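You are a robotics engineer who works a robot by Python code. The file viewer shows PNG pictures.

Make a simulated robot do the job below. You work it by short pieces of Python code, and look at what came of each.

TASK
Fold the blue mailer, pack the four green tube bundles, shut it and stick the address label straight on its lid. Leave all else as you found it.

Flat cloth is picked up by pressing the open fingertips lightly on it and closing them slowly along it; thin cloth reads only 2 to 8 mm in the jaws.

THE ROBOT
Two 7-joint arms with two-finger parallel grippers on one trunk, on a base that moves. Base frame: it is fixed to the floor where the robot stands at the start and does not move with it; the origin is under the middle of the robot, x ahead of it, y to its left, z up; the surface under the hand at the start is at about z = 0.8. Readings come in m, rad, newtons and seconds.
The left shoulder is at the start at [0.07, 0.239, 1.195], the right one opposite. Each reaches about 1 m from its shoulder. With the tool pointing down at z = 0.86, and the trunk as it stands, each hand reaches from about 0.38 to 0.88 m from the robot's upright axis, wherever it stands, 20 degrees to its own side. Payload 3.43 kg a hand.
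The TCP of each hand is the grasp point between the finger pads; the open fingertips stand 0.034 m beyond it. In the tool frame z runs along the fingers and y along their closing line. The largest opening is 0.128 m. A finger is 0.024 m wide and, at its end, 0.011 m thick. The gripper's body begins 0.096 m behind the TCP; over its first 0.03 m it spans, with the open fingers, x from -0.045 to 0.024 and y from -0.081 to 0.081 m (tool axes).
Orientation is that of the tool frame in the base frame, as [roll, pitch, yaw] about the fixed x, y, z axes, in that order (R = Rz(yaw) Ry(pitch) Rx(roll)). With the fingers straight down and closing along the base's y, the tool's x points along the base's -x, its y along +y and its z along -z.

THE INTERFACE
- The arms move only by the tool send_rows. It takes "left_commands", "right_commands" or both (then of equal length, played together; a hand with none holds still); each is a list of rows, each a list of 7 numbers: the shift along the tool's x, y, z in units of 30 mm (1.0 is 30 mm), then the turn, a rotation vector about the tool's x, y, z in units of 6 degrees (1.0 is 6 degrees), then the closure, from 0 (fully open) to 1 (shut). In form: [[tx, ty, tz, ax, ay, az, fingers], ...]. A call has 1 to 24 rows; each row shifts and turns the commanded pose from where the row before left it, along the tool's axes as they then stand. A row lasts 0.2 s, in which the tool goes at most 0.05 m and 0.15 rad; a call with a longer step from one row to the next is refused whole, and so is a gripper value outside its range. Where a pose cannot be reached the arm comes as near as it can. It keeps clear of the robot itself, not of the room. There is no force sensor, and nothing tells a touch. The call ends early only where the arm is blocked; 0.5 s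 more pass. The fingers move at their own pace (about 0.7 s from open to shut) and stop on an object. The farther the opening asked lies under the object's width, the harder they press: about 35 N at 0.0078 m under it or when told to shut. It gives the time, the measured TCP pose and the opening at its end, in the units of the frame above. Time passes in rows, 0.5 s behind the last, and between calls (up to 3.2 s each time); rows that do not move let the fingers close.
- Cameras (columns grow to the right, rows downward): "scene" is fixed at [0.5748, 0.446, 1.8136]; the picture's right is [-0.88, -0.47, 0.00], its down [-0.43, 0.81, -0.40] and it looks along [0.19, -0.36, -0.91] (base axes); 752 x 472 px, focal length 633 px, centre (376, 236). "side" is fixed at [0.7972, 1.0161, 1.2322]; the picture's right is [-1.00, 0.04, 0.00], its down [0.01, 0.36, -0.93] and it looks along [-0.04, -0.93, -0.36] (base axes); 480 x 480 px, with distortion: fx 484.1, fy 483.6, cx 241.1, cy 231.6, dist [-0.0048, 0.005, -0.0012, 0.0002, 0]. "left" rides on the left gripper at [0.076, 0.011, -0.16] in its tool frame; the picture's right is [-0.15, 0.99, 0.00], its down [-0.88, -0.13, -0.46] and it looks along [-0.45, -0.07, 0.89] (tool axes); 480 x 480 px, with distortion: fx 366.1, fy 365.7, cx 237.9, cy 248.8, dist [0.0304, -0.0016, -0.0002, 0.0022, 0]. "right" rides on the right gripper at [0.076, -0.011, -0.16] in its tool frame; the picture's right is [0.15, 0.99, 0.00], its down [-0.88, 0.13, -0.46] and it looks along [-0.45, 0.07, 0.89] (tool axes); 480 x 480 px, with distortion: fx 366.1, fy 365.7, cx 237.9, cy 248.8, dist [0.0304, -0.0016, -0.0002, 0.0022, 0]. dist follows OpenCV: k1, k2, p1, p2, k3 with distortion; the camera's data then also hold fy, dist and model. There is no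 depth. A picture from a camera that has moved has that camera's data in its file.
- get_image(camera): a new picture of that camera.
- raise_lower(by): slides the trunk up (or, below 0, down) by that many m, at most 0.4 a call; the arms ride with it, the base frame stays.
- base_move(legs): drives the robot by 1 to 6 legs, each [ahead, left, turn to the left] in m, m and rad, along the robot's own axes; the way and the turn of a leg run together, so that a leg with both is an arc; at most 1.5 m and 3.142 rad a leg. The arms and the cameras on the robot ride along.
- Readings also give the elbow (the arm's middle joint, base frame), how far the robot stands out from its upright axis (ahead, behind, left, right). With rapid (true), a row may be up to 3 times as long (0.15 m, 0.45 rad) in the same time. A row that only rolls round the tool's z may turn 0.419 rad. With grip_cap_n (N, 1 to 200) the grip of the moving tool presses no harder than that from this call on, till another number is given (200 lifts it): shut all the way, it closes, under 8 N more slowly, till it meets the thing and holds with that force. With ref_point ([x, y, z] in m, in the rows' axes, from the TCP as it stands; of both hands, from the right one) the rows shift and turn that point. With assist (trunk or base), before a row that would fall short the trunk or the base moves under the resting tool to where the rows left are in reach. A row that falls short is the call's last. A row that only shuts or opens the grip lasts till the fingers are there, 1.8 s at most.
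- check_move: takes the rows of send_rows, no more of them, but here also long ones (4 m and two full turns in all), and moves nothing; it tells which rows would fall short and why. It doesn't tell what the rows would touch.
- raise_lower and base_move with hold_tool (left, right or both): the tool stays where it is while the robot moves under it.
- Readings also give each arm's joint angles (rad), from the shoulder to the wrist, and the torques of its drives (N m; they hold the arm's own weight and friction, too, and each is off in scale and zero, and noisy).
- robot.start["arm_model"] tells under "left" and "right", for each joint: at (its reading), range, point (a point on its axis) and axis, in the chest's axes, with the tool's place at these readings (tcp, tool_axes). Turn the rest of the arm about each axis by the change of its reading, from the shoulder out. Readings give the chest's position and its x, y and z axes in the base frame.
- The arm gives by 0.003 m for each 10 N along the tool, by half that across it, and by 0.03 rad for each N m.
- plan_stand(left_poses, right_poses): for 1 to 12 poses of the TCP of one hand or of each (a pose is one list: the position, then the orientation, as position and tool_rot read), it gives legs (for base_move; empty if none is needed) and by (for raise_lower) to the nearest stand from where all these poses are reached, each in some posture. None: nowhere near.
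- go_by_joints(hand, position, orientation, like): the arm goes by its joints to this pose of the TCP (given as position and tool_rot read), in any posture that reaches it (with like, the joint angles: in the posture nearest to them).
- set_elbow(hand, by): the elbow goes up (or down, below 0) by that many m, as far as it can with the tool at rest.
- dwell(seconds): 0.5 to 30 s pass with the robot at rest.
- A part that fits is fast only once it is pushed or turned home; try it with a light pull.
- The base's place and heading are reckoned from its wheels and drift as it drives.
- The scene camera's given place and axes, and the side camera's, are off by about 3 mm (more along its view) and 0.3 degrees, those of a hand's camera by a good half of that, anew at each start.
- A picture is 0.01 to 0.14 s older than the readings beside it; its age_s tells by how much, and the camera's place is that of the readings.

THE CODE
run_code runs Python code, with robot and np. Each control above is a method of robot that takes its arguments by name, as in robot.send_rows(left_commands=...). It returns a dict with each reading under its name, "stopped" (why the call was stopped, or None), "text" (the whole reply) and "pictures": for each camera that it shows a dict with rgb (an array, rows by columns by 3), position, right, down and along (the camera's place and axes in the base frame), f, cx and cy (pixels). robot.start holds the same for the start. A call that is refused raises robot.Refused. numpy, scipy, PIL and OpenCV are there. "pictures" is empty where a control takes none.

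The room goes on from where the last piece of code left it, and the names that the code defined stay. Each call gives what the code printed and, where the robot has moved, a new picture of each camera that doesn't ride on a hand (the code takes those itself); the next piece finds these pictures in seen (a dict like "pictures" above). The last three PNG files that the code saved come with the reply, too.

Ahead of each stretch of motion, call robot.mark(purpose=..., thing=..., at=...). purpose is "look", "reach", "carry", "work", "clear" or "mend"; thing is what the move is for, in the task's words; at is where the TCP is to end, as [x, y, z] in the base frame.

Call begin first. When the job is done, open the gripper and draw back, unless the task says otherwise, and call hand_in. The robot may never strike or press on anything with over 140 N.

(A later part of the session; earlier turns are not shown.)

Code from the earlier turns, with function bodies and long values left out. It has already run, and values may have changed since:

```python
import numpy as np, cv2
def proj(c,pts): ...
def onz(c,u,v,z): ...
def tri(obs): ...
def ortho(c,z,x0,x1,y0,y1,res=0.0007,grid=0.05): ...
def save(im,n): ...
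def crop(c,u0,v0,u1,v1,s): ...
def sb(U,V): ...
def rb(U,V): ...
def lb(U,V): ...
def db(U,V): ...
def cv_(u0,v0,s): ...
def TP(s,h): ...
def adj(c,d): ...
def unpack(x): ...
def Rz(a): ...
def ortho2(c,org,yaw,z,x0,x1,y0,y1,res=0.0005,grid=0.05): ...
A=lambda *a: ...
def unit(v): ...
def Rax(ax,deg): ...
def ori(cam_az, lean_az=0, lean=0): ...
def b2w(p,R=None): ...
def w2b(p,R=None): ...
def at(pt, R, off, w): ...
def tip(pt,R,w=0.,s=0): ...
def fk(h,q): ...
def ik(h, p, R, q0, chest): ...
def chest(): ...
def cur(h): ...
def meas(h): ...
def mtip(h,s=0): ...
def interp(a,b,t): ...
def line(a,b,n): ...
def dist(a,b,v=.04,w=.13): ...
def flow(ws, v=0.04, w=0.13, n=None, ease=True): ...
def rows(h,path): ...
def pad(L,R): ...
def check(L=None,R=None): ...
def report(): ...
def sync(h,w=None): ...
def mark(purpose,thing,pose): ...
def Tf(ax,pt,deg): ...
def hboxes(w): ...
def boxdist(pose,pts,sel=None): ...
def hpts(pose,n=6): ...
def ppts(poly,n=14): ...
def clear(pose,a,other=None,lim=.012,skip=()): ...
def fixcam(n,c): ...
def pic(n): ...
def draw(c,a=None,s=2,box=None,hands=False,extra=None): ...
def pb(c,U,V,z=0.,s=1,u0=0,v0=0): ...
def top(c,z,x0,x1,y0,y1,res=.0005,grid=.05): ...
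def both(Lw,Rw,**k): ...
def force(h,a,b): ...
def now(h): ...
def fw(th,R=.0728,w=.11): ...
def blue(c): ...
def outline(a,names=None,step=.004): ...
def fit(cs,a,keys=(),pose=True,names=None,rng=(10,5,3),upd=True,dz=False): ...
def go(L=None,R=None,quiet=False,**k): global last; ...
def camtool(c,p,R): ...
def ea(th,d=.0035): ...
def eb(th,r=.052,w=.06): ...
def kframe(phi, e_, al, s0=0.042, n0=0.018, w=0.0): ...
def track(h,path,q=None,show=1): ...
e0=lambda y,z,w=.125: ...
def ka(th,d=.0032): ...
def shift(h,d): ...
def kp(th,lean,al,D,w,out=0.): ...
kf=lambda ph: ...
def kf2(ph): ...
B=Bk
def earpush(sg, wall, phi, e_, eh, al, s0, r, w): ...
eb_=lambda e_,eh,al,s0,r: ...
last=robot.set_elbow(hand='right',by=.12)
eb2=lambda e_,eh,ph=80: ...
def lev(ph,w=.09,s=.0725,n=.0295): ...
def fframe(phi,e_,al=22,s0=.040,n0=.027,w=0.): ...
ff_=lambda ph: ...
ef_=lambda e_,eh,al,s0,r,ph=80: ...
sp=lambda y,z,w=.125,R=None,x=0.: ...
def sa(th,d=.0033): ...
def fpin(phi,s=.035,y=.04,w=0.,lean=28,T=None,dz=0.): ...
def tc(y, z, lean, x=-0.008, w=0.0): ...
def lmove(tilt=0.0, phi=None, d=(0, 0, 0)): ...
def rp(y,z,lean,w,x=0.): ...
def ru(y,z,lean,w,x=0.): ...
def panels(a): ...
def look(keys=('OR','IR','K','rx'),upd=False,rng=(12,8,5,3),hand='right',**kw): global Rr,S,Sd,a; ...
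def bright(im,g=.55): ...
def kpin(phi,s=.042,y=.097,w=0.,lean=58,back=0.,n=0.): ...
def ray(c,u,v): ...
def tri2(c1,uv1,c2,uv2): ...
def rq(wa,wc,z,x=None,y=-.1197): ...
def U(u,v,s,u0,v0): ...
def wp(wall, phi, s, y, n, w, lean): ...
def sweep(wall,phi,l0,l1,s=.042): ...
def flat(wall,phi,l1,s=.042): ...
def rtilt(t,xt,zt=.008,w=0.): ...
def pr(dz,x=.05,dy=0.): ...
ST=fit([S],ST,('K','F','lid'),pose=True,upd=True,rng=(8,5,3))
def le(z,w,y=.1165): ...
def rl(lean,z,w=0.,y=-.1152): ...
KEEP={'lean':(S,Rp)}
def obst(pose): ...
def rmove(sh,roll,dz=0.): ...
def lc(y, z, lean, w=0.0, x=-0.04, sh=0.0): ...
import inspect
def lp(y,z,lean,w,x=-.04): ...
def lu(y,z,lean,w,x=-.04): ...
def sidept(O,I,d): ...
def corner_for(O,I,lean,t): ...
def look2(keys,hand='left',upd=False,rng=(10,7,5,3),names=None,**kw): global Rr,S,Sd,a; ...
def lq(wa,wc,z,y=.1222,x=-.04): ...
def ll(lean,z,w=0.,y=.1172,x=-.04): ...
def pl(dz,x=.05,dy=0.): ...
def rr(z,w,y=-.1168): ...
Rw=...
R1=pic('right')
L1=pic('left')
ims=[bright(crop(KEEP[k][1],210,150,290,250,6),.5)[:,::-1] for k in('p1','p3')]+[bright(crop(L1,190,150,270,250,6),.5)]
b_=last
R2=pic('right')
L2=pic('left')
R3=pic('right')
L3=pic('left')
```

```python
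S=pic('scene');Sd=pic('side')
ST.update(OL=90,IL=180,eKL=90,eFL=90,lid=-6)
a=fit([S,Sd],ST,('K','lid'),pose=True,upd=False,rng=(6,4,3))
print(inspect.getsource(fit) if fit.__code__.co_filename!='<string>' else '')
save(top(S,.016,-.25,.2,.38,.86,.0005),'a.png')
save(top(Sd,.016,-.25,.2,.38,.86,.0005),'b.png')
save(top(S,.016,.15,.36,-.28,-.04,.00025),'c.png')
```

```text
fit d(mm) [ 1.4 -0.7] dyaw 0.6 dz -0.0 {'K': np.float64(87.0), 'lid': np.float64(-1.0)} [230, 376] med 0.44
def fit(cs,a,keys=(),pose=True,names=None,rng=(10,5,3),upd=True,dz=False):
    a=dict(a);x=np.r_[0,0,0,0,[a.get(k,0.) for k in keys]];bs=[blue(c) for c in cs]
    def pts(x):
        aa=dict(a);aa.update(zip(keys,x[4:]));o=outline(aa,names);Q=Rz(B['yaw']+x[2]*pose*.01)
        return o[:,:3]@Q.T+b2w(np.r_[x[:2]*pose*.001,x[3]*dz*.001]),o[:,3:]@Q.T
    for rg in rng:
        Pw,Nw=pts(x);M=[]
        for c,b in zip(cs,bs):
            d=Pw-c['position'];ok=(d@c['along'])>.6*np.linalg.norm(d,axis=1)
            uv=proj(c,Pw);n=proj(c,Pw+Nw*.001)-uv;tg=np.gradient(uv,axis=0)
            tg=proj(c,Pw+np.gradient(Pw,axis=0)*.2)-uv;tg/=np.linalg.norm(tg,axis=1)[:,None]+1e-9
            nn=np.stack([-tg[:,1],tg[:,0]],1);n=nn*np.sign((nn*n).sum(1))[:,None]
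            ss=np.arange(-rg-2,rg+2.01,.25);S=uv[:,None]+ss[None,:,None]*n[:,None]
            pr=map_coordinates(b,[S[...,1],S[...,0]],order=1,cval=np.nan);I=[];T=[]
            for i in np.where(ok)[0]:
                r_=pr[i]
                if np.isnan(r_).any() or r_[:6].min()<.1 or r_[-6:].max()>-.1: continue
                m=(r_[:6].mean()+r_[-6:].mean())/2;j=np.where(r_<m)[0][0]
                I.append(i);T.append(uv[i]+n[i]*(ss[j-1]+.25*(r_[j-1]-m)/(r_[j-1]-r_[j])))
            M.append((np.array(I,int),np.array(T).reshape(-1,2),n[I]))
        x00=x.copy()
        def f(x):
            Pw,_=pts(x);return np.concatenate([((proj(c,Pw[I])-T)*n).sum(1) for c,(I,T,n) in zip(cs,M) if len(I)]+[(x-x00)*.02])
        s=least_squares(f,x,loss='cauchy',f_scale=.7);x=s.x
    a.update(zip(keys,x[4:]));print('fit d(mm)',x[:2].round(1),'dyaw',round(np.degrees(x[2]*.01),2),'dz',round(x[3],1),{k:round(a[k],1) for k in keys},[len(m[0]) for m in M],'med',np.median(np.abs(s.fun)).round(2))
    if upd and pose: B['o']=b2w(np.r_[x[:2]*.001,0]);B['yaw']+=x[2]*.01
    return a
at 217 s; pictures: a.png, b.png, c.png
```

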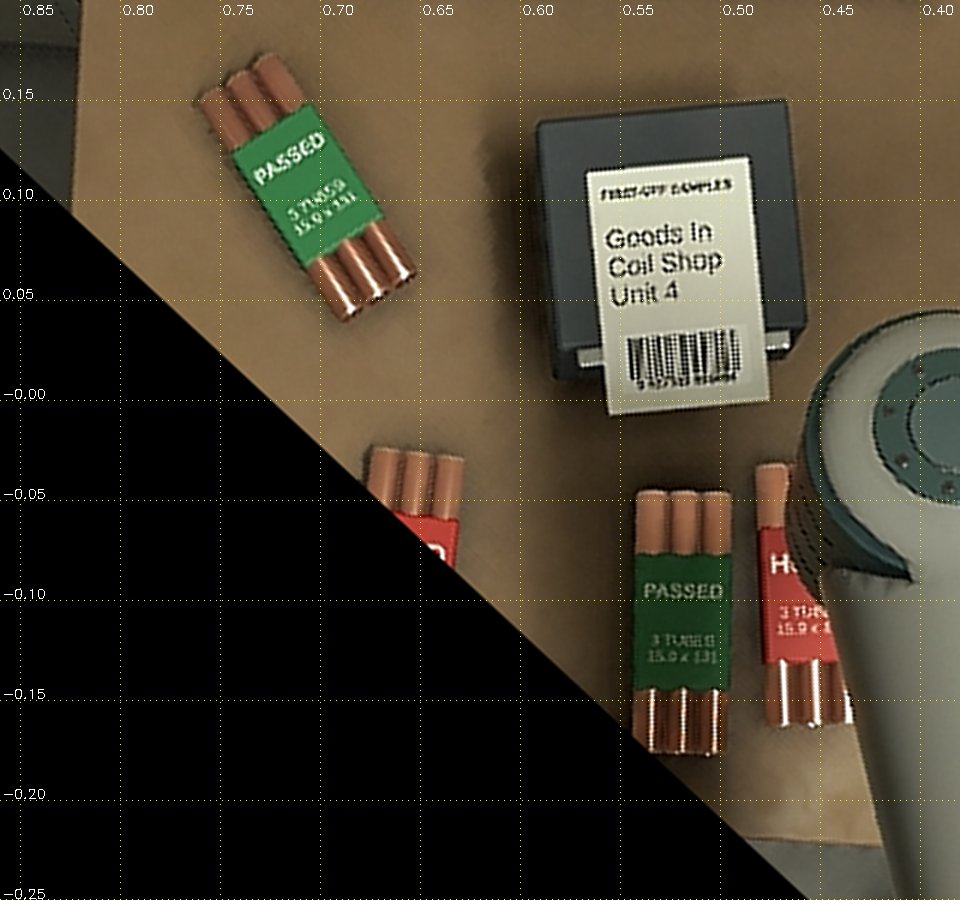

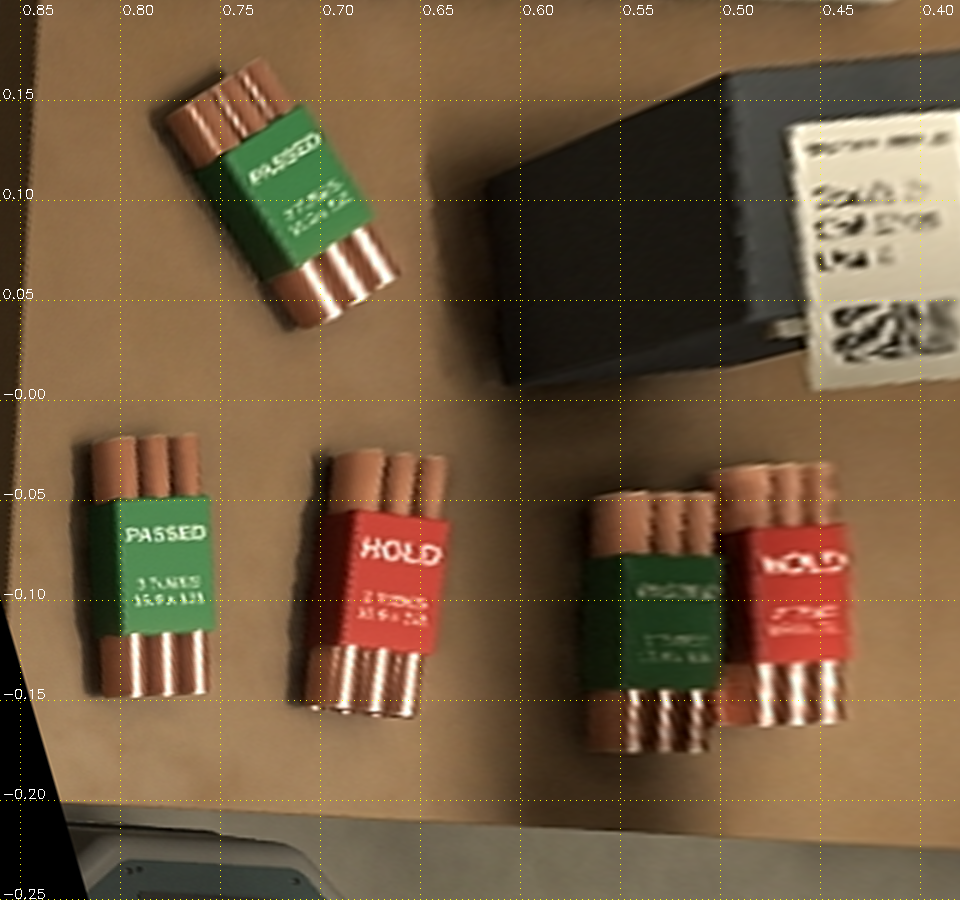

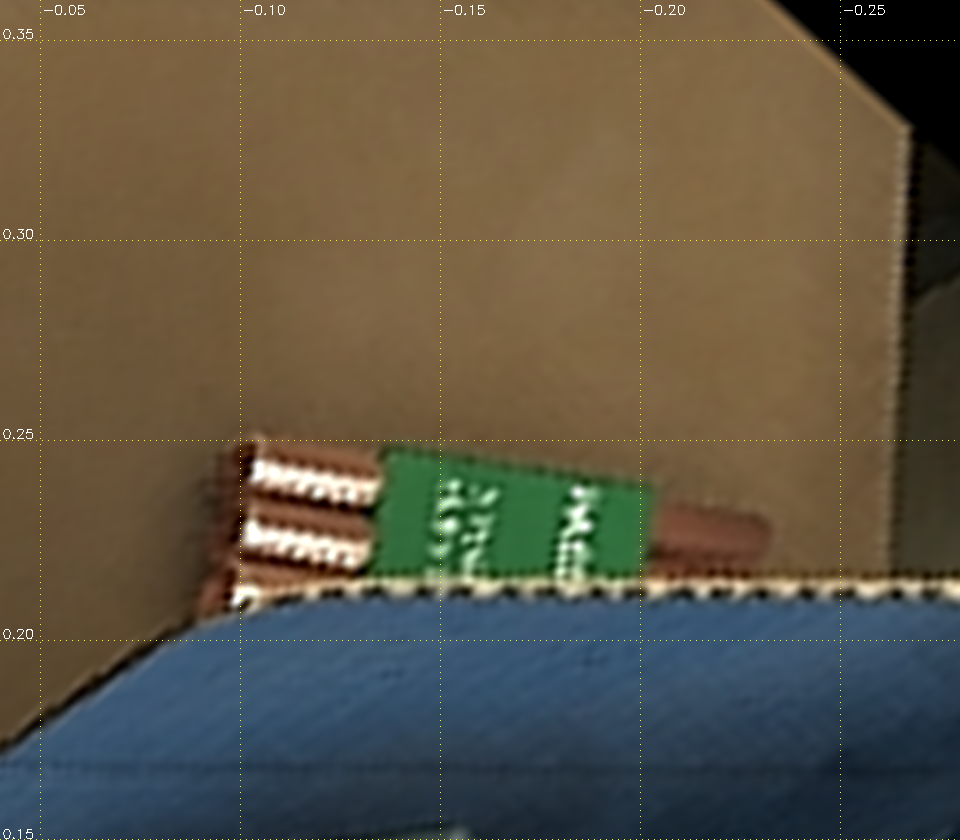

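```python
GB={'G1':(.2193,-.1664,81.6+180),'G2':(-.111,.5187,180.),'G3':(-.083,.774,182.5),'G4':(.108,.7065,212.3)}
GW={k:(b2w([x,y,0]),az+np.degrees(B['yaw'])) for k,(x,y,az) in GB.items()}
def gp(k,z,w,dx=0.,dy=0.,lean=0,laz=0):
    p=w2b(GW[k][0]);az=GW[k][1]-np.degrees(B['yaw']);return tip(p+A(dx,dy,z),ori(az,laz,lean),w)
def vp(x,y,z,w,az=180,laz=0,lean=0): return tip([x,y,z],ori(az,laz,lean),w)
L0=cur('left');R0=cur('right')
Rw=flow([R0,vp(.045,.05,.108,.0,180,-95,40),vp(.015,-.07,.118,.02,186,-95,24),vp(.005,-.2,.12,.05,212,-90,8),vp(.06,-.27,.12,.07,243),vp(.16,-.265,.105,.076,258),gp('G1',.075,.076,-.004,-.025),gp('G1',.055,.076)],v=.04,w=.12)
Lw=flow([L0,vp(-.041,.116,.07,.026),vp(-.046,.135,.105,.03),vp(-.085,.30,.11,.045),gp('G2',.085,.054,0,-.04),gp('G2',.05,.054)],n=len(Rw)-2)
Lw=[L0]*2+Lw
print(len(Rw),len(Lw))
for p,q in zip(Rw,Lw): print((p[0]*1000).round(),clear(p,ST,q,lim=.02),(q[0]*1000).round(),clear(q,ST,lim=.006),obst(q))
t=check(Lw+[gp('G2',.002,.054)],Rw+[gp('G1',.002,.076)])
track('right',Rw[::3]+[gp('G1',.002,.076)])
for k in('G3','G4'):
    print(k);check([vp(-.046,.135,.105,.03),gp(k,.11,.07),gp(k,.002,.07)],None)
```

```text
21 21
[ 46.  67. 126.] {'lid': ('body', np.float64(0.4)), 'tuck': ('wrist', np.float64(11.0)), 'dR': ('wrist', np.float64(16.4)), 'hand': ('body', 9), 'zmin': np.float64(92.5)} [-40. 116.  52.] {'zmin': np.float64(18.0)} {'board': 317, 'disp': 281, 'label': 296}
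[ 43.  30. 134.] {'lid': ('body', np.float64(5.1)), 'tuck': ('wrist', np.float64(14.0)), 'dR': ('body', np.float64(7.8)), 'hand': ('fin+', 22), 'zmin': np.float64(100.0)} [-40. 116.  52.] {'zmin': np.float64(18.0)} {'board': 317, 'disp': 281, 'label': 296}
[ 35.  -8. 140.] {'lid': ('body', np.float64(14.6)), 'dR': ('body', np.float64(11.6)), 'hand': ('fin+', 34), 'zmin': np.float64(103.4)} [-40. 116.  69.] {'zmin': np.float64(35.3)} {'board': 323, 'disp': 286, 'label': 301}
[ 23. -47. 146.] {'hand': ('fin+', 72), 'zmin': np.float64(106.6)} [-41. 116.  97.] {'zmin': np.float64(62.5)} {'board': 335, 'disp': 296, 'label': 310}
[ 14. -81. 149.] {'hand': ('body', 90), 'zmin': np.float64(108.6)} [-43. 122. 125.] {'zmin': np.float64(91.3)} {'board': 344, 'disp': 303, 'label': 317}
[  11. -112.  151.] {'hand': ('body', 128), 'zmin': np.float64(109.5)} [-47. 139. 139.] {'zmin': np.float64(105.5)} {'board': 345, 'disp': 296, 'label': 309}
[   8. -142.  152.] {'hand': ('body', 167), 'zmin': np.float64(110.6)} [-53. 160. 141.] {'zmin': np.float64(107.1)} {'board': 339, 'disp': 280, 'label': 292}
[   6. -169.  153.] {'hand': ('body', 209), 'zmin': np.float64(112.0)} [-59. 186. 142.] {'zmin': np.float64(108.3)} {'board': 329, 'disp': 262, 'label': 272}
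[   5. -192.  153.] {'hand': ('body', 253), 'zmin': np.float64(113.7)} [-66. 215. 143.] {'zmin': np.float64(109.1)} {'board': 320, 'disp': 237, 'label': 245}
[   5. -211.  154.] {'hand': ('body', 297), 'zmin': np.float64(115.2)} [-73. 245. 144.] {'zmin': np.float64(109.7)} {'board': 313, 'disp': 210, 'label': 216}
[  10. -230.  154.] {'hand': ('body', 344), 'zmin': np.float64(116.1)} [-80. 275. 144.] {'zmin': np.float64(109.9)} {'board': 309, 'disp': 186, 'label': 189}
[  21. -247.  154.] {'hand': ('body', 389), 'zmin': np.float64(117.2)} [-85. 303. 144.] {'zmin': np.float64(110.0)} {'board': 307, 'disp': 164, 'label': 164}
[  34. -261.  154.] {'hand': ('body', 432), 'zmin': np.float64(118.3)} [-91. 330. 143.] {'zmin': np.float64(109.2)} {'board': 308, 'disp': 146, 'label': 141}
[  51. -269.  154.] {'hand': ('body', 471), 'zmin': np.float64(119.4)} [-96. 358. 141.] {'zmin': np.float64(107.3)} {'board': 311, 'disp': 131, 'label': 121}
[  74. -270.  153.] {'hand': ('body', 507), 'zmin': np.float64(119.1)} [-101.  387.  138.] {'zmin': np.float64(104.2)} {'board': 315, 'disp': 120, 'label': 104}
[ 117. -268.  148.] {'hand': ('body', 546), 'zmin': np.float64(113.6)} [-105.  415.  134.] {'zmin': np.float64(100.0)} {'board': 317, 'disp': 116, 'label': 93}
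[ 157. -265.  140.] {'hand': ('body', 584), 'zmin': np.float64(105.8)} [-109.  441.  129.] {'zmin': np.float64(94.8)} {'board': 319, 'disp': 115, 'label': 89}
[ 185. -248.  131.] {'hand': ('body', 602), 'zmin': np.float64(96.9)} [-111.  466.  123.] {'zmin': np.float64(88.6)} {'board': 321, 'disp': 112, 'label': 87}
[ 208. -212.  119.] {'hand': ('body', 598), 'zmin': np.float64(84.5)} [-111.  489.  114.] {'zmin': np.float64(79.6)} {'board': 320, 'disp': 108, 'label': 84}
[ 218. -180.  101.] {'hand': ('body', 591), 'zmin': np.float64(66.8)} [-111.  510.   94.] {'zmin': np.float64(59.9)} {'board': 317, 'disp': 104, 'label': 81}
[ 219. -166.   89.] {'hand': ('body', 587), 'zmin': np.float64(55.0)} [-111.  519.   84.] {'zmin': np.float64(50.0)} {'board': 316, 'disp': 101, 'label': 79}
every row is in reach
0 [ 1.53  0.62 -1.78  1.69  1.98 -0.71  0.76] 0.0 elbow [-0.17 -0.35  0.38]
1 [ 1.67  0.78 -1.85  1.78  1.93 -0.93  0.72] 0.0 elbow [-0.21 -0.41  0.42]
2 [ 1.75  0.87 -1.9   1.78  1.86 -1.14  0.47] 0.0 elbow [-0.24 -0.43  0.44]
3 [ 1.8   0.91 -1.94  1.76  1.77 -1.27  0.14] 0.0 elbow [-0.25 -0.45  0.45]
4 [ 1.8   0.89 -1.95  1.62  1.74 -1.34 -0.31] 0.0 elbow [-0.25 -0.44  0.45]
5 [ 1.73  0.72 -1.92  1.28  1.76 -1.37 -0.78] 0.0 elbow [-0.19 -0.39  0.44]
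6 [ 1.61  0.4  -1.87  0.76  1.8  -1.4  -1.13] 0.0 elbow [-0.12 -0.27  0.41]
7 [ 1.47  0.27 -1.87  0.59  1.79 -1.31 -1.17] 0.0 elbow [-0.11 -0.22  0.35]
G3
every row is in reach
G4
every row is in reach
at 217 s; pictures: scene, side
```

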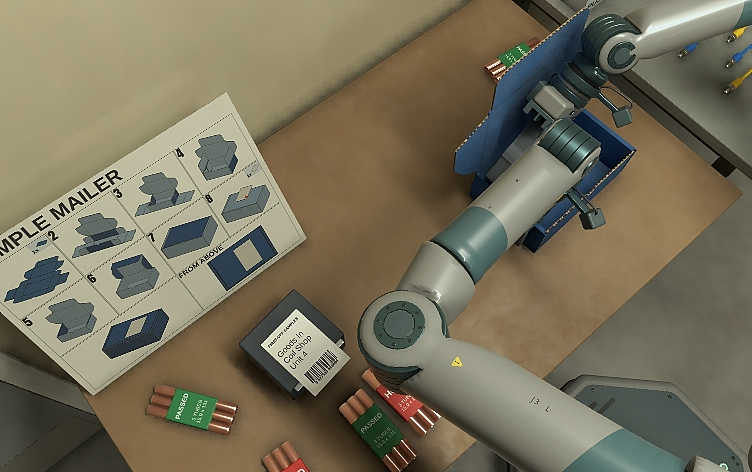

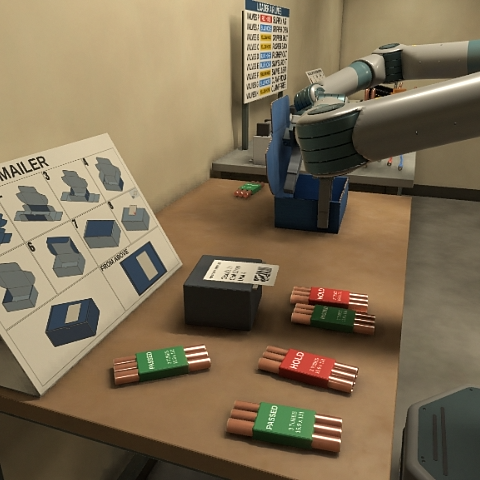

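```python
mark('reach','green tube bundles',Lw[-1])
go(Lw,Rw)
S=pic('scene');Sd=pic('side');L1=pic('left');R1=pic('right')
def bpoly(k,z=.017):
    p=w2b(GW[k][0]);Q=Rz(np.radians(GW[k][1])-B['yaw']);return [[p+Q@A(x,y,z) for x,y in((-l,-w),(l,-w),(l,w),(-l,w))] for l,w in((.034,.0245),(.0655,.024))]
save(draw(L1,None,2,hands=True,extra=bpoly('G2')),'a.png');save(draw(R1,None,2,hands=True,extra=bpoly('G1')),'b.png')
ST=fit([S,Sd],dict(ST,K=88,lid=-3),('K','lid'),pose=True,upd=True,rng=(6,4,3))
save(draw(S,ST,4,(430,0,690,270)),'c.png')
```

```text
left tcp [-111.   517.9   83.8] err [-0.  -0.8 -0.2] rot [-0.2 -0.1 -0.3] w 0.0535 q [ 1.2   1.32 -1.39  2.2  -1.75  1.48 -2.21] tq [10.43, 3.94, 12.49, 0.47, 0.49, 0.2, -0.05]
right tcp [ 216.9 -167.2   89. ] err [-2.4 -0.8  0. ] rot [-0.1 -0.2 -0.1] w 0.0761 q [ 1.56  0.34 -1.84  0.74  1.77 -1.36 -1.09] tq [34.75, -0.02, 5.77, -1.31, -0.27, -0.09, -0.17]
fit d(mm) [ 1.1 -1. ] dyaw -0.1 dz 0.0 {'K': np.float64(88.4), 'lid': np.float64(-2.8)} [286, 219] med 0.31
at 222 s; pictures: scene, side, a.png, b.png, c.png
```

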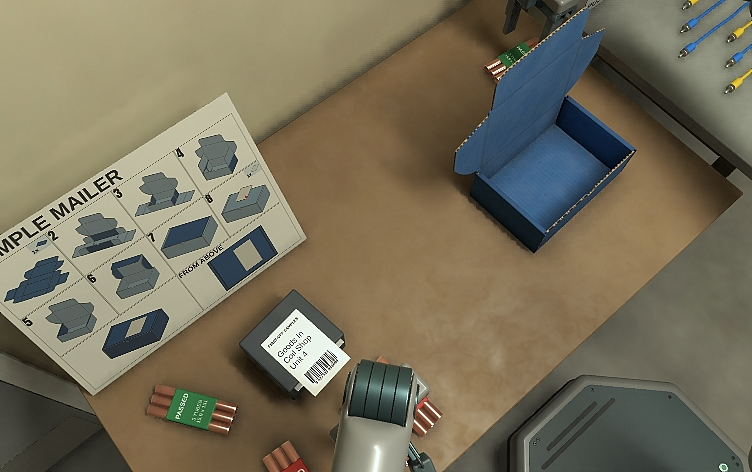

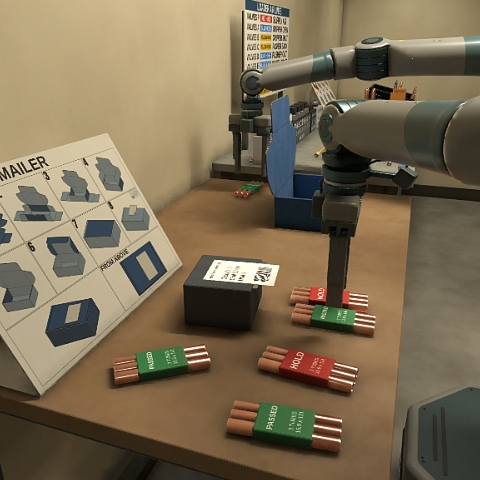

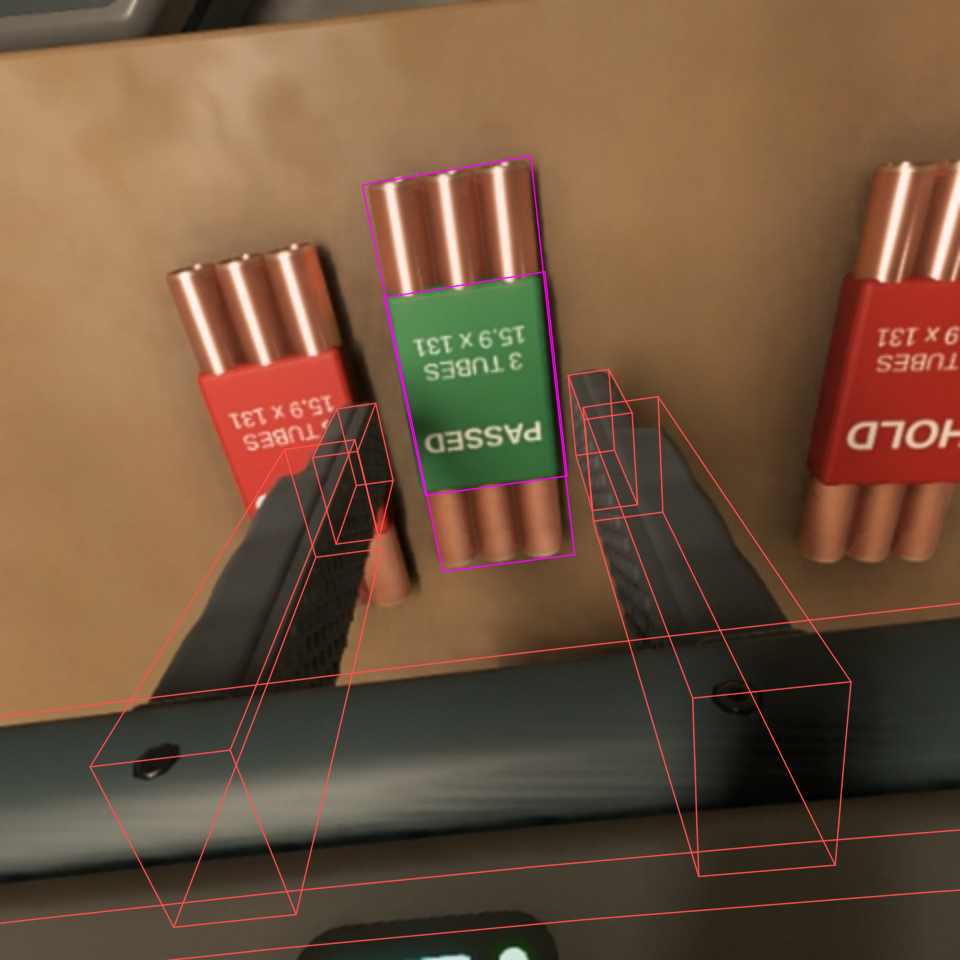

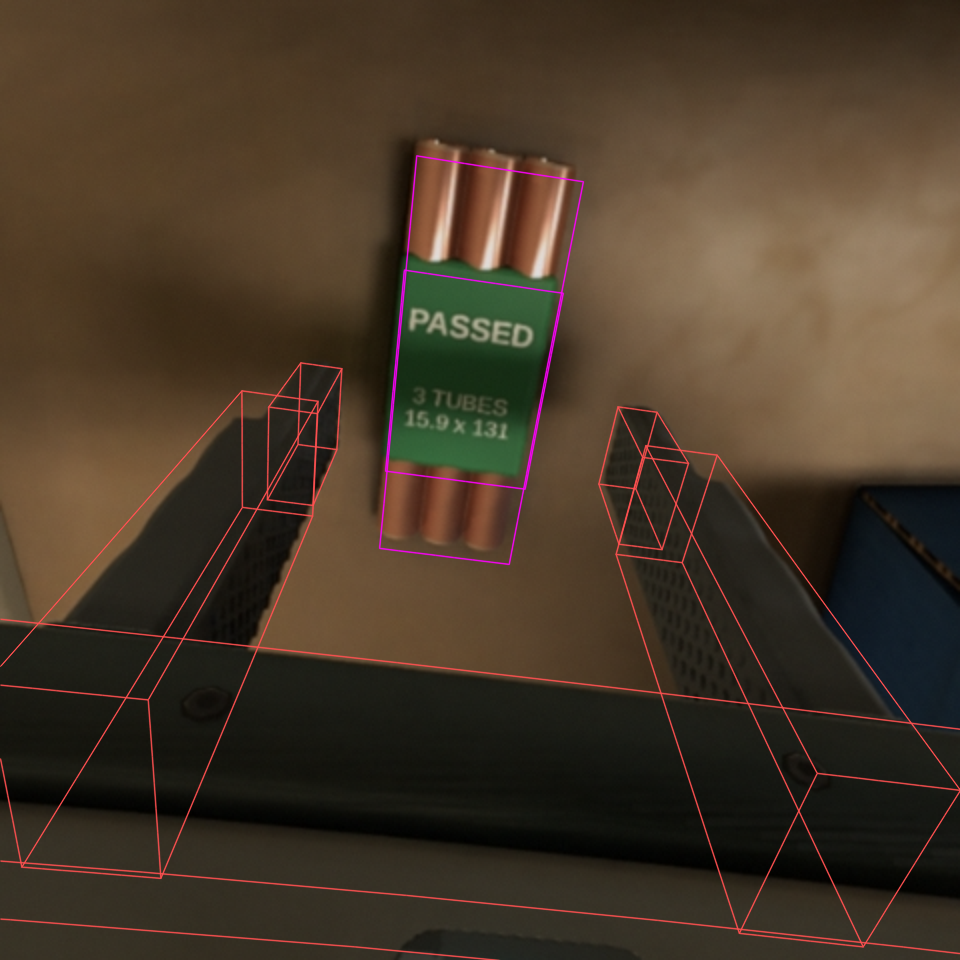

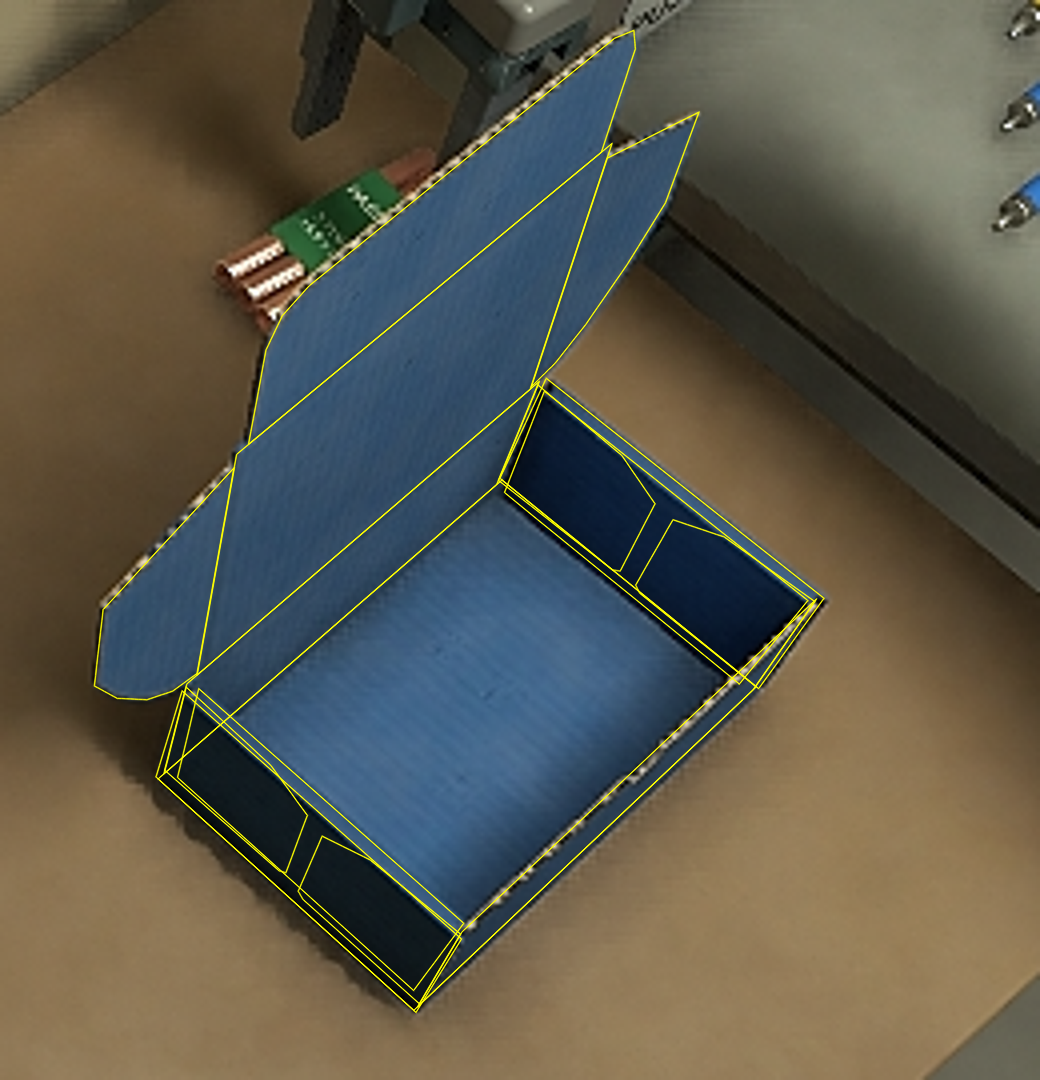

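```python
print([ (pb(L1,u,v,.0168,2)*1000).round(1) for u,v in((387,298),(426,493),(544,273),(566,478),(340,349),(353,398),(200,373))])
print([ (pb(R1,u,v,.0168,2)*1000).round(1) for u,v in((405,257),(559,277),(521,476),(388,460))])
print(mtip('left',-1),mtip('left',1),mtip('right'),w2b(GW['G1'][0]),w2b(GW['G2'][0]))
save(top(L1,.0168,-.17,-.06,.44,.56,.000125,.01),'a.png')
```

```text
[array([-146.6,  495.8,   16.8]), array([-79.7, 495.3,  16.8]), array([-146.6,  543.7,   16.8]), array([-78.2, 543.6,  16.8]), array([-133.4,  477.9,   16.8]), array([-117.1,  478.3,   16.8]), array([-132.5,  432. ,   16.8])]
[array([ 237.5, -206. ,   16.8]), array([ 190.9, -199.9,   16.8]), array([ 200.7, -132.9,   16.8]), array([ 246.6, -139. ,   16.8])]
[-0.11299112  0.49186451  0.04989634] [-0.11283627  0.54536394  0.04970413] [ 0.21624464 -0.16581353  0.05500024] [ 0.21851251 -0.16500413  0.        ] [-0.11293427  0.51954181  0.        ]
at 222 s; pictures: a.png
```

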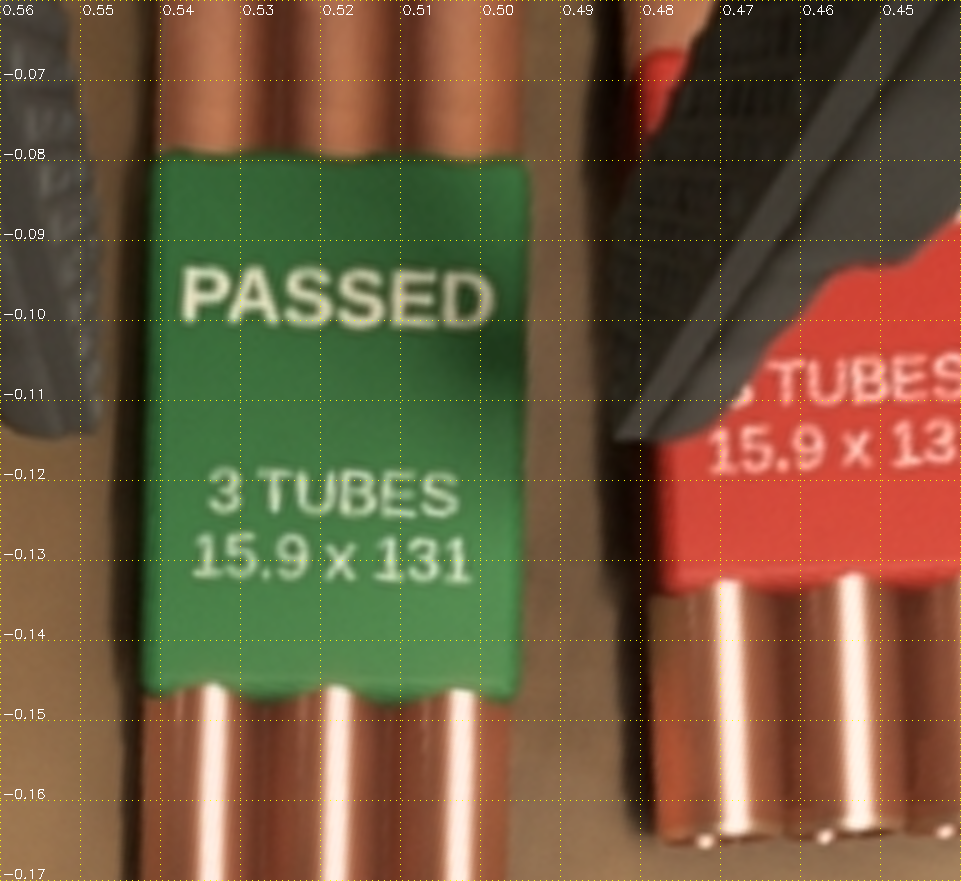

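```python
GW['G1']=(b2w([.219,-.1695,0]),GW['G1'][1]+.5)
L0=cur('left');R0=cur('right')
Lw=[gp('G2',z,.054) for z in(.042,.028,.016,.007,.002)]+[gp('G2',.002,.054),gp('G2',.002,.036),gp('G2',.002,.036)]
Rw=[gp('G1',z,w,.002*f,.0005+.003*(1-f)) for z,w,f in((.045,.074,.4),(.03,.072,.8),(.017,.07,1),(.007,.066,1),(.002,.062,1))]+[gp('G1',.002,.054,.002,.0005),gp('G1',.002,.036,.002,.0005),gp('G1',.002,.036,.002,.0005)]
mark('reach','green tube bundles',Lw[-1])
go(Lw,Rw)
print(mtip('left'),mtip('right'))
L1=pic('left');R1=pic('right')
save(np.hstack([L1['rgb'],bright(R1['rgb'],.7)]),'a.png')
```

```text
left tcp [-113.   517.3   38.1] err [-0.1 -2.2  2.1] rot [-0.4  0.1 -0.1] w 0.0483 q [ 1.14  1.3  -1.42  2.17 -1.82  1.41 -2.21] tq [9.54, 4.53, 12.07, 1.53, 0.73, 0.09, -0.06]
right tcp [ 222.2 -171.6   36.7] err [ 1.2 -2.6  0.7] rot [-0.3 -0.2 -0.1] w 0.0479 q [ 1.48  0.3  -1.82  0.62  1.74 -1.33 -1.17] tq [33.6, -0.68, 4.9, -1.87, -0.28, -0.04, -0.07]
[-0.11303789  0.51712066  0.00410076] [ 0.22236062 -0.17180358  0.00270078]
at 225 s; pictures: scene, side, a.png
```

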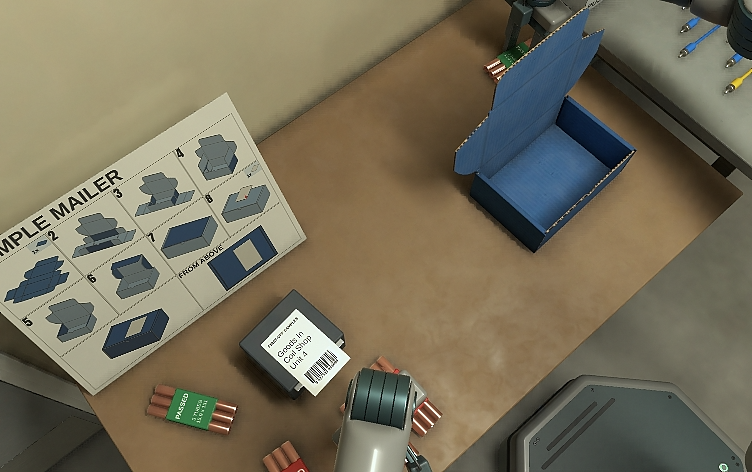

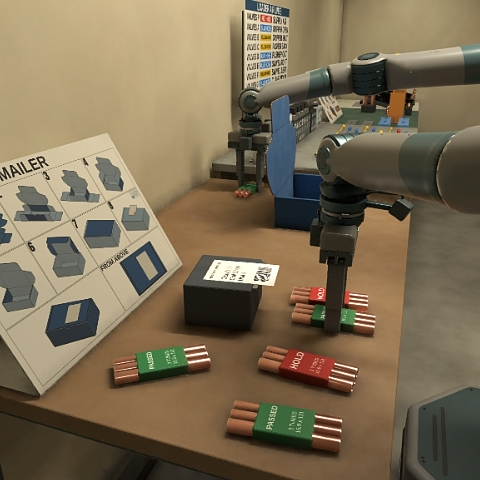

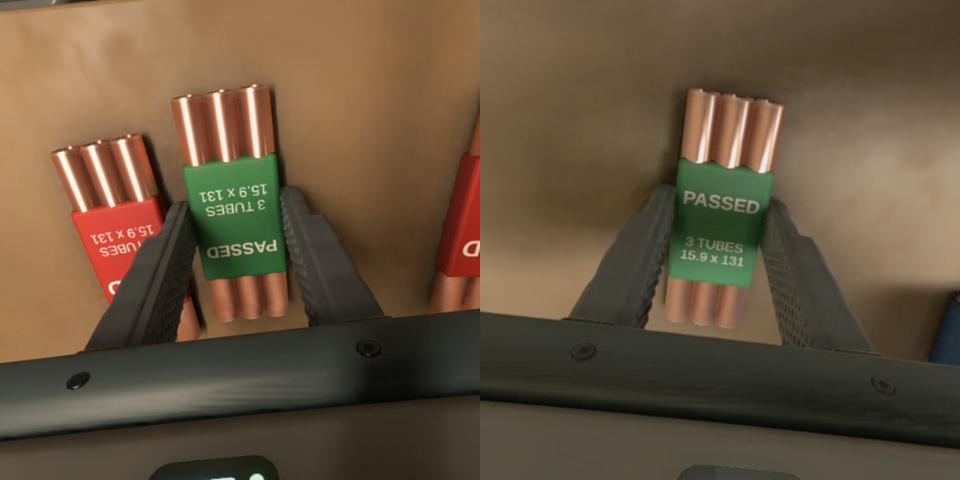

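```python
def bclear(pose,a):
    o={}
    for n,poly in panels(a).items():
        q=(ppts(poly)-pose[0])@pose[1];d=np.maximum(A(-.067,-.025,.02)-q,q-A(.067,.025,.038));d=(np.linalg.norm(np.maximum(d,0),axis=1)+np.minimum(d.max(1),0)).min()
        if d<.025 and n[0]!='e':o[n]=round(d*1000)
    return o
def inhand(c,h,uvs,s=1):
    p,R=meas(h);return (R.T@(np.mean([pb(c,u,v,.0168,s) for u,v in uvs],0)-p)*1000).round(1)
print(inhand(L1,'left',((182,166),(276,153),(286,273),(202,281))),inhand(R1,'right',((200,158),(295,171),(271,286),(188,278))))
L0=cur('left');R0=cur('right')
def hold(pose,w=.036): return (pose[0],pose[1],w)
Lw=flow([L0,gp('G2',.03,.036,0,.001),gp('G2',.085,.036,.002,-.03),vp(-.06,.28,.108,.036),vp(-.012,.10,.108,.036),vp(.001,.047,.092,.036),vp(.002,.043,.04,.036),vp(.002,.043,.014,.036)],v=.04)+[vp(.002,.043,.006,.036),vp(.002,.043,.0035,.036)]
Rw=flow([R0,gp('G1',.035,.036,.002,-.002),gp('G1',.085,.036,-.006,-.045),vp(.16,-.272,.112,.036,256),vp(.07,-.275,.115,.036,232),vp(0,-.245,.112,.036,200),vp(-.012,-.19,.11,.036,186)],n=len(Lw),w=.12)
print(len(Lw))
for p,q in zip(Rw,Lw): print((p[0]*1000).round(),clear(p,ST,q,lim=.02),bclear(p,ST),(q[0]*1000).round(),clear(q,ST,lim=.012),bclear(q,ST))
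t=check(Lw,Rw)
```

```text
[ 1.3 -0.3 21.3] [-0.6  0.8 19.9]
19
[ 221. -170.   56.] {'hand': ('body', 594), 'zmin': np.float64(22.4)} {} [-113.  521.   60.] {'zmin': np.float64(25.7)} {}
[ 220. -179.   86.] {'hand': ('body', 590), 'zmin': np.float64(51.7)} {} [-112.  508.  100.] {'zmin': np.float64(66.3)} {}
[ 216. -204.  111.] {'hand': ('body', 587), 'zmin': np.float64(76.9)} {} [-110.  483.  121.] {'zmin': np.float64(87.3)} {}
[ 206. -229.  127.] {'hand': ('body', 576), 'zmin': np.float64(93.3)} {} [-105.  452.  129.] {'zmin': np.float64(94.6)} {}
[ 184. -257.  140.] {'hand': ('body', 555), 'zmin': np.float64(106.0)} {} [-96. 414. 134.] {'zmin': np.float64(100.3)} {}
[ 160. -272.  146.] {'hand': ('body', 518), 'zmin': np.float64(112.0)} {} [-85. 373. 138.] {'zmin': np.float64(104.4)} {}
[ 138. -273.  147.] {'hand': ('body', 465), 'zmin': np.float64(113.3)} {} [-74. 331. 141.] {'zmin': np.float64(106.9)} {}
[ 115. -274.  148.] {'hand': ('body', 415), 'zmin': np.float64(114.2)} {} [-63. 290. 142.] {'zmin': np.float64(108.0)} {}
[  93. -275.  149.] {'hand': ('body', 369), 'zmin': np.float64(114.7)} {} [-53. 252. 142.] {'zmin': np.float64(108.0)} {}
[  74. -275.  149.] {'hand': ('body', 325), 'zmin': np.float64(115.0)} {} [-42. 214. 142.] {'zmin': np.float64(108.0)} {}
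[  58. -274.  149.] {'hand': ('body', 282), 'zmin': np.float64(114.9)} {} [-32. 175. 142.] {'zmin': np.float64(108.0)} {}
[  44. -272.  149.] {'hand': ('body', 238), 'zmin': np.float64(114.6)} {} [-22. 138. 142.] {'zmin': np.float64(108.0)} {'F': 25, 'OL': 24, 'IL': 25}
[  30. -267.  148.] {'hand': ('body', 195), 'zmin': np.float64(114.0)} {} [-12. 100. 142.] {'zmin': np.float64(108.0)} {'F': 25, 'OL': 24, 'IL': 25}
[  18. -261.  147.] {'hand': ('body', 144), 'zmin': np.float64(113.4)} {} [ -1.  57. 133.] {'zmin': np.float64(99.5)} {'F': 18, 'K': 21, 'lid': 15}
[   7. -253.  147.] {'hand': ('body', 125), 'zmin': np.float64(112.7)} {} [  2.  44. 109.] {'zmin': np.float64(74.9)} {'F': 11, 'K': 10, 'lid': 10}
[  -0. -245.  146.] {'hand': ('body', 126), 'zmin': np.float64(112.0)} {} [ 2. 43. 66.] {'zmin': np.float64(31.7)} {'F': 11, 'K': 8}
[  -6. -228.  145.] {'hand': ('body', 121), 'zmin': np.float64(111.2)} {} [ 2. 43. 48.] {'zmin': np.float64(14.0)} {'base': 9, 'F': 11, 'K': 8}
[ -11. -202.  144.] {'hand': ('body', 104), 'zmin': np.float64(110.4)} {} [ 2. 43. 40.] {'base': ('tip-', np.float64(5.0)), 'zmin': np.float64(6.0)} {'base': 1, 'F': 12, 'K': 8}
[ -12. -190.  144.] {'hand': ('body', 93), 'zmin': np.float64(110.0)} {} [ 2. 43. 38.] {'base': ('tip-', np.float64(2.5)), 'zmin': np.float64(3.5)} {'base': -1, 'F': 12, 'K': 8}
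every row is in reach
at 225 s; pictures: scene, side
```

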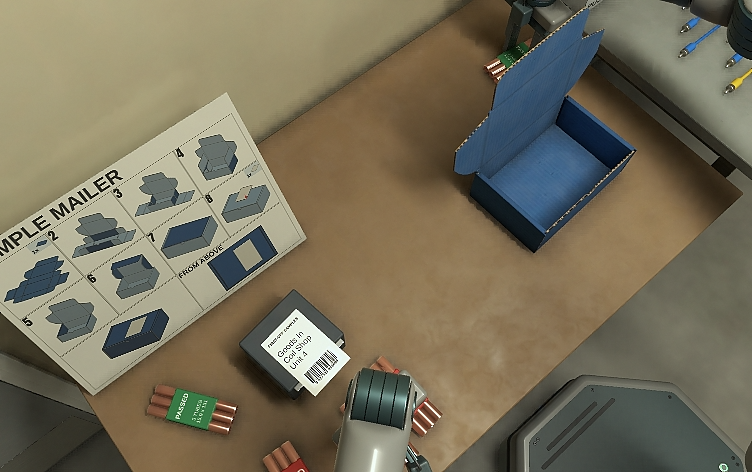

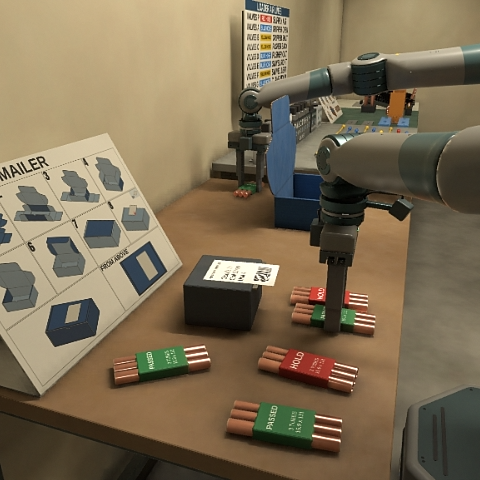

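```python
Lw=[gp('G2',.014,.036,0,.001),gp('G2',.036,.036,0,.001)]+Lw[1:]
Rw=[gp('G1',.010,.036,.002,0)]+Rw
mark('carry','green tube bundles',Lw[-1])
go(Lw,Rw)
print(mtip('left'),mtip('right'))
L1=pic('left');R1=pic('right');S=pic('scene')
save(np.hstack([bright(L1['rgb'],.7),bright(R1['rgb'],.7)]),'a.png');save(draw(S,ST,4,(430,0,690,270)),'c.png')
```

```text
left tcp [-0.3 41.1 41.6] err [-2.3 -1.9  4.1] rot [-0.4  0.1 -0.1] w 0.0483 q [ 1.31  0.14 -1.51  1.53 -1.84  1.58 -1.7 ] tq [19.75, -1.31, 13.18, 1.51, 0.46, 0.3, 0.02]
right tcp [ -10.6 -191.5  143.1] err [ 1.4 -1.5 -0.9] rot [-0.1 -0.2  0.1] w 0.0479 q [ 1.81  0.87 -1.93  1.88  1.66 -1.35  0.81] tq [23.69, -3.76, 9.56, -0.56, -0.35, -0.07, -0.07]
[-0.00034695  0.04089622  0.00760076] [-0.01049755 -0.19156417  0.10910027]
at 230 s; pictures: scene, side, a.png, c.png
```

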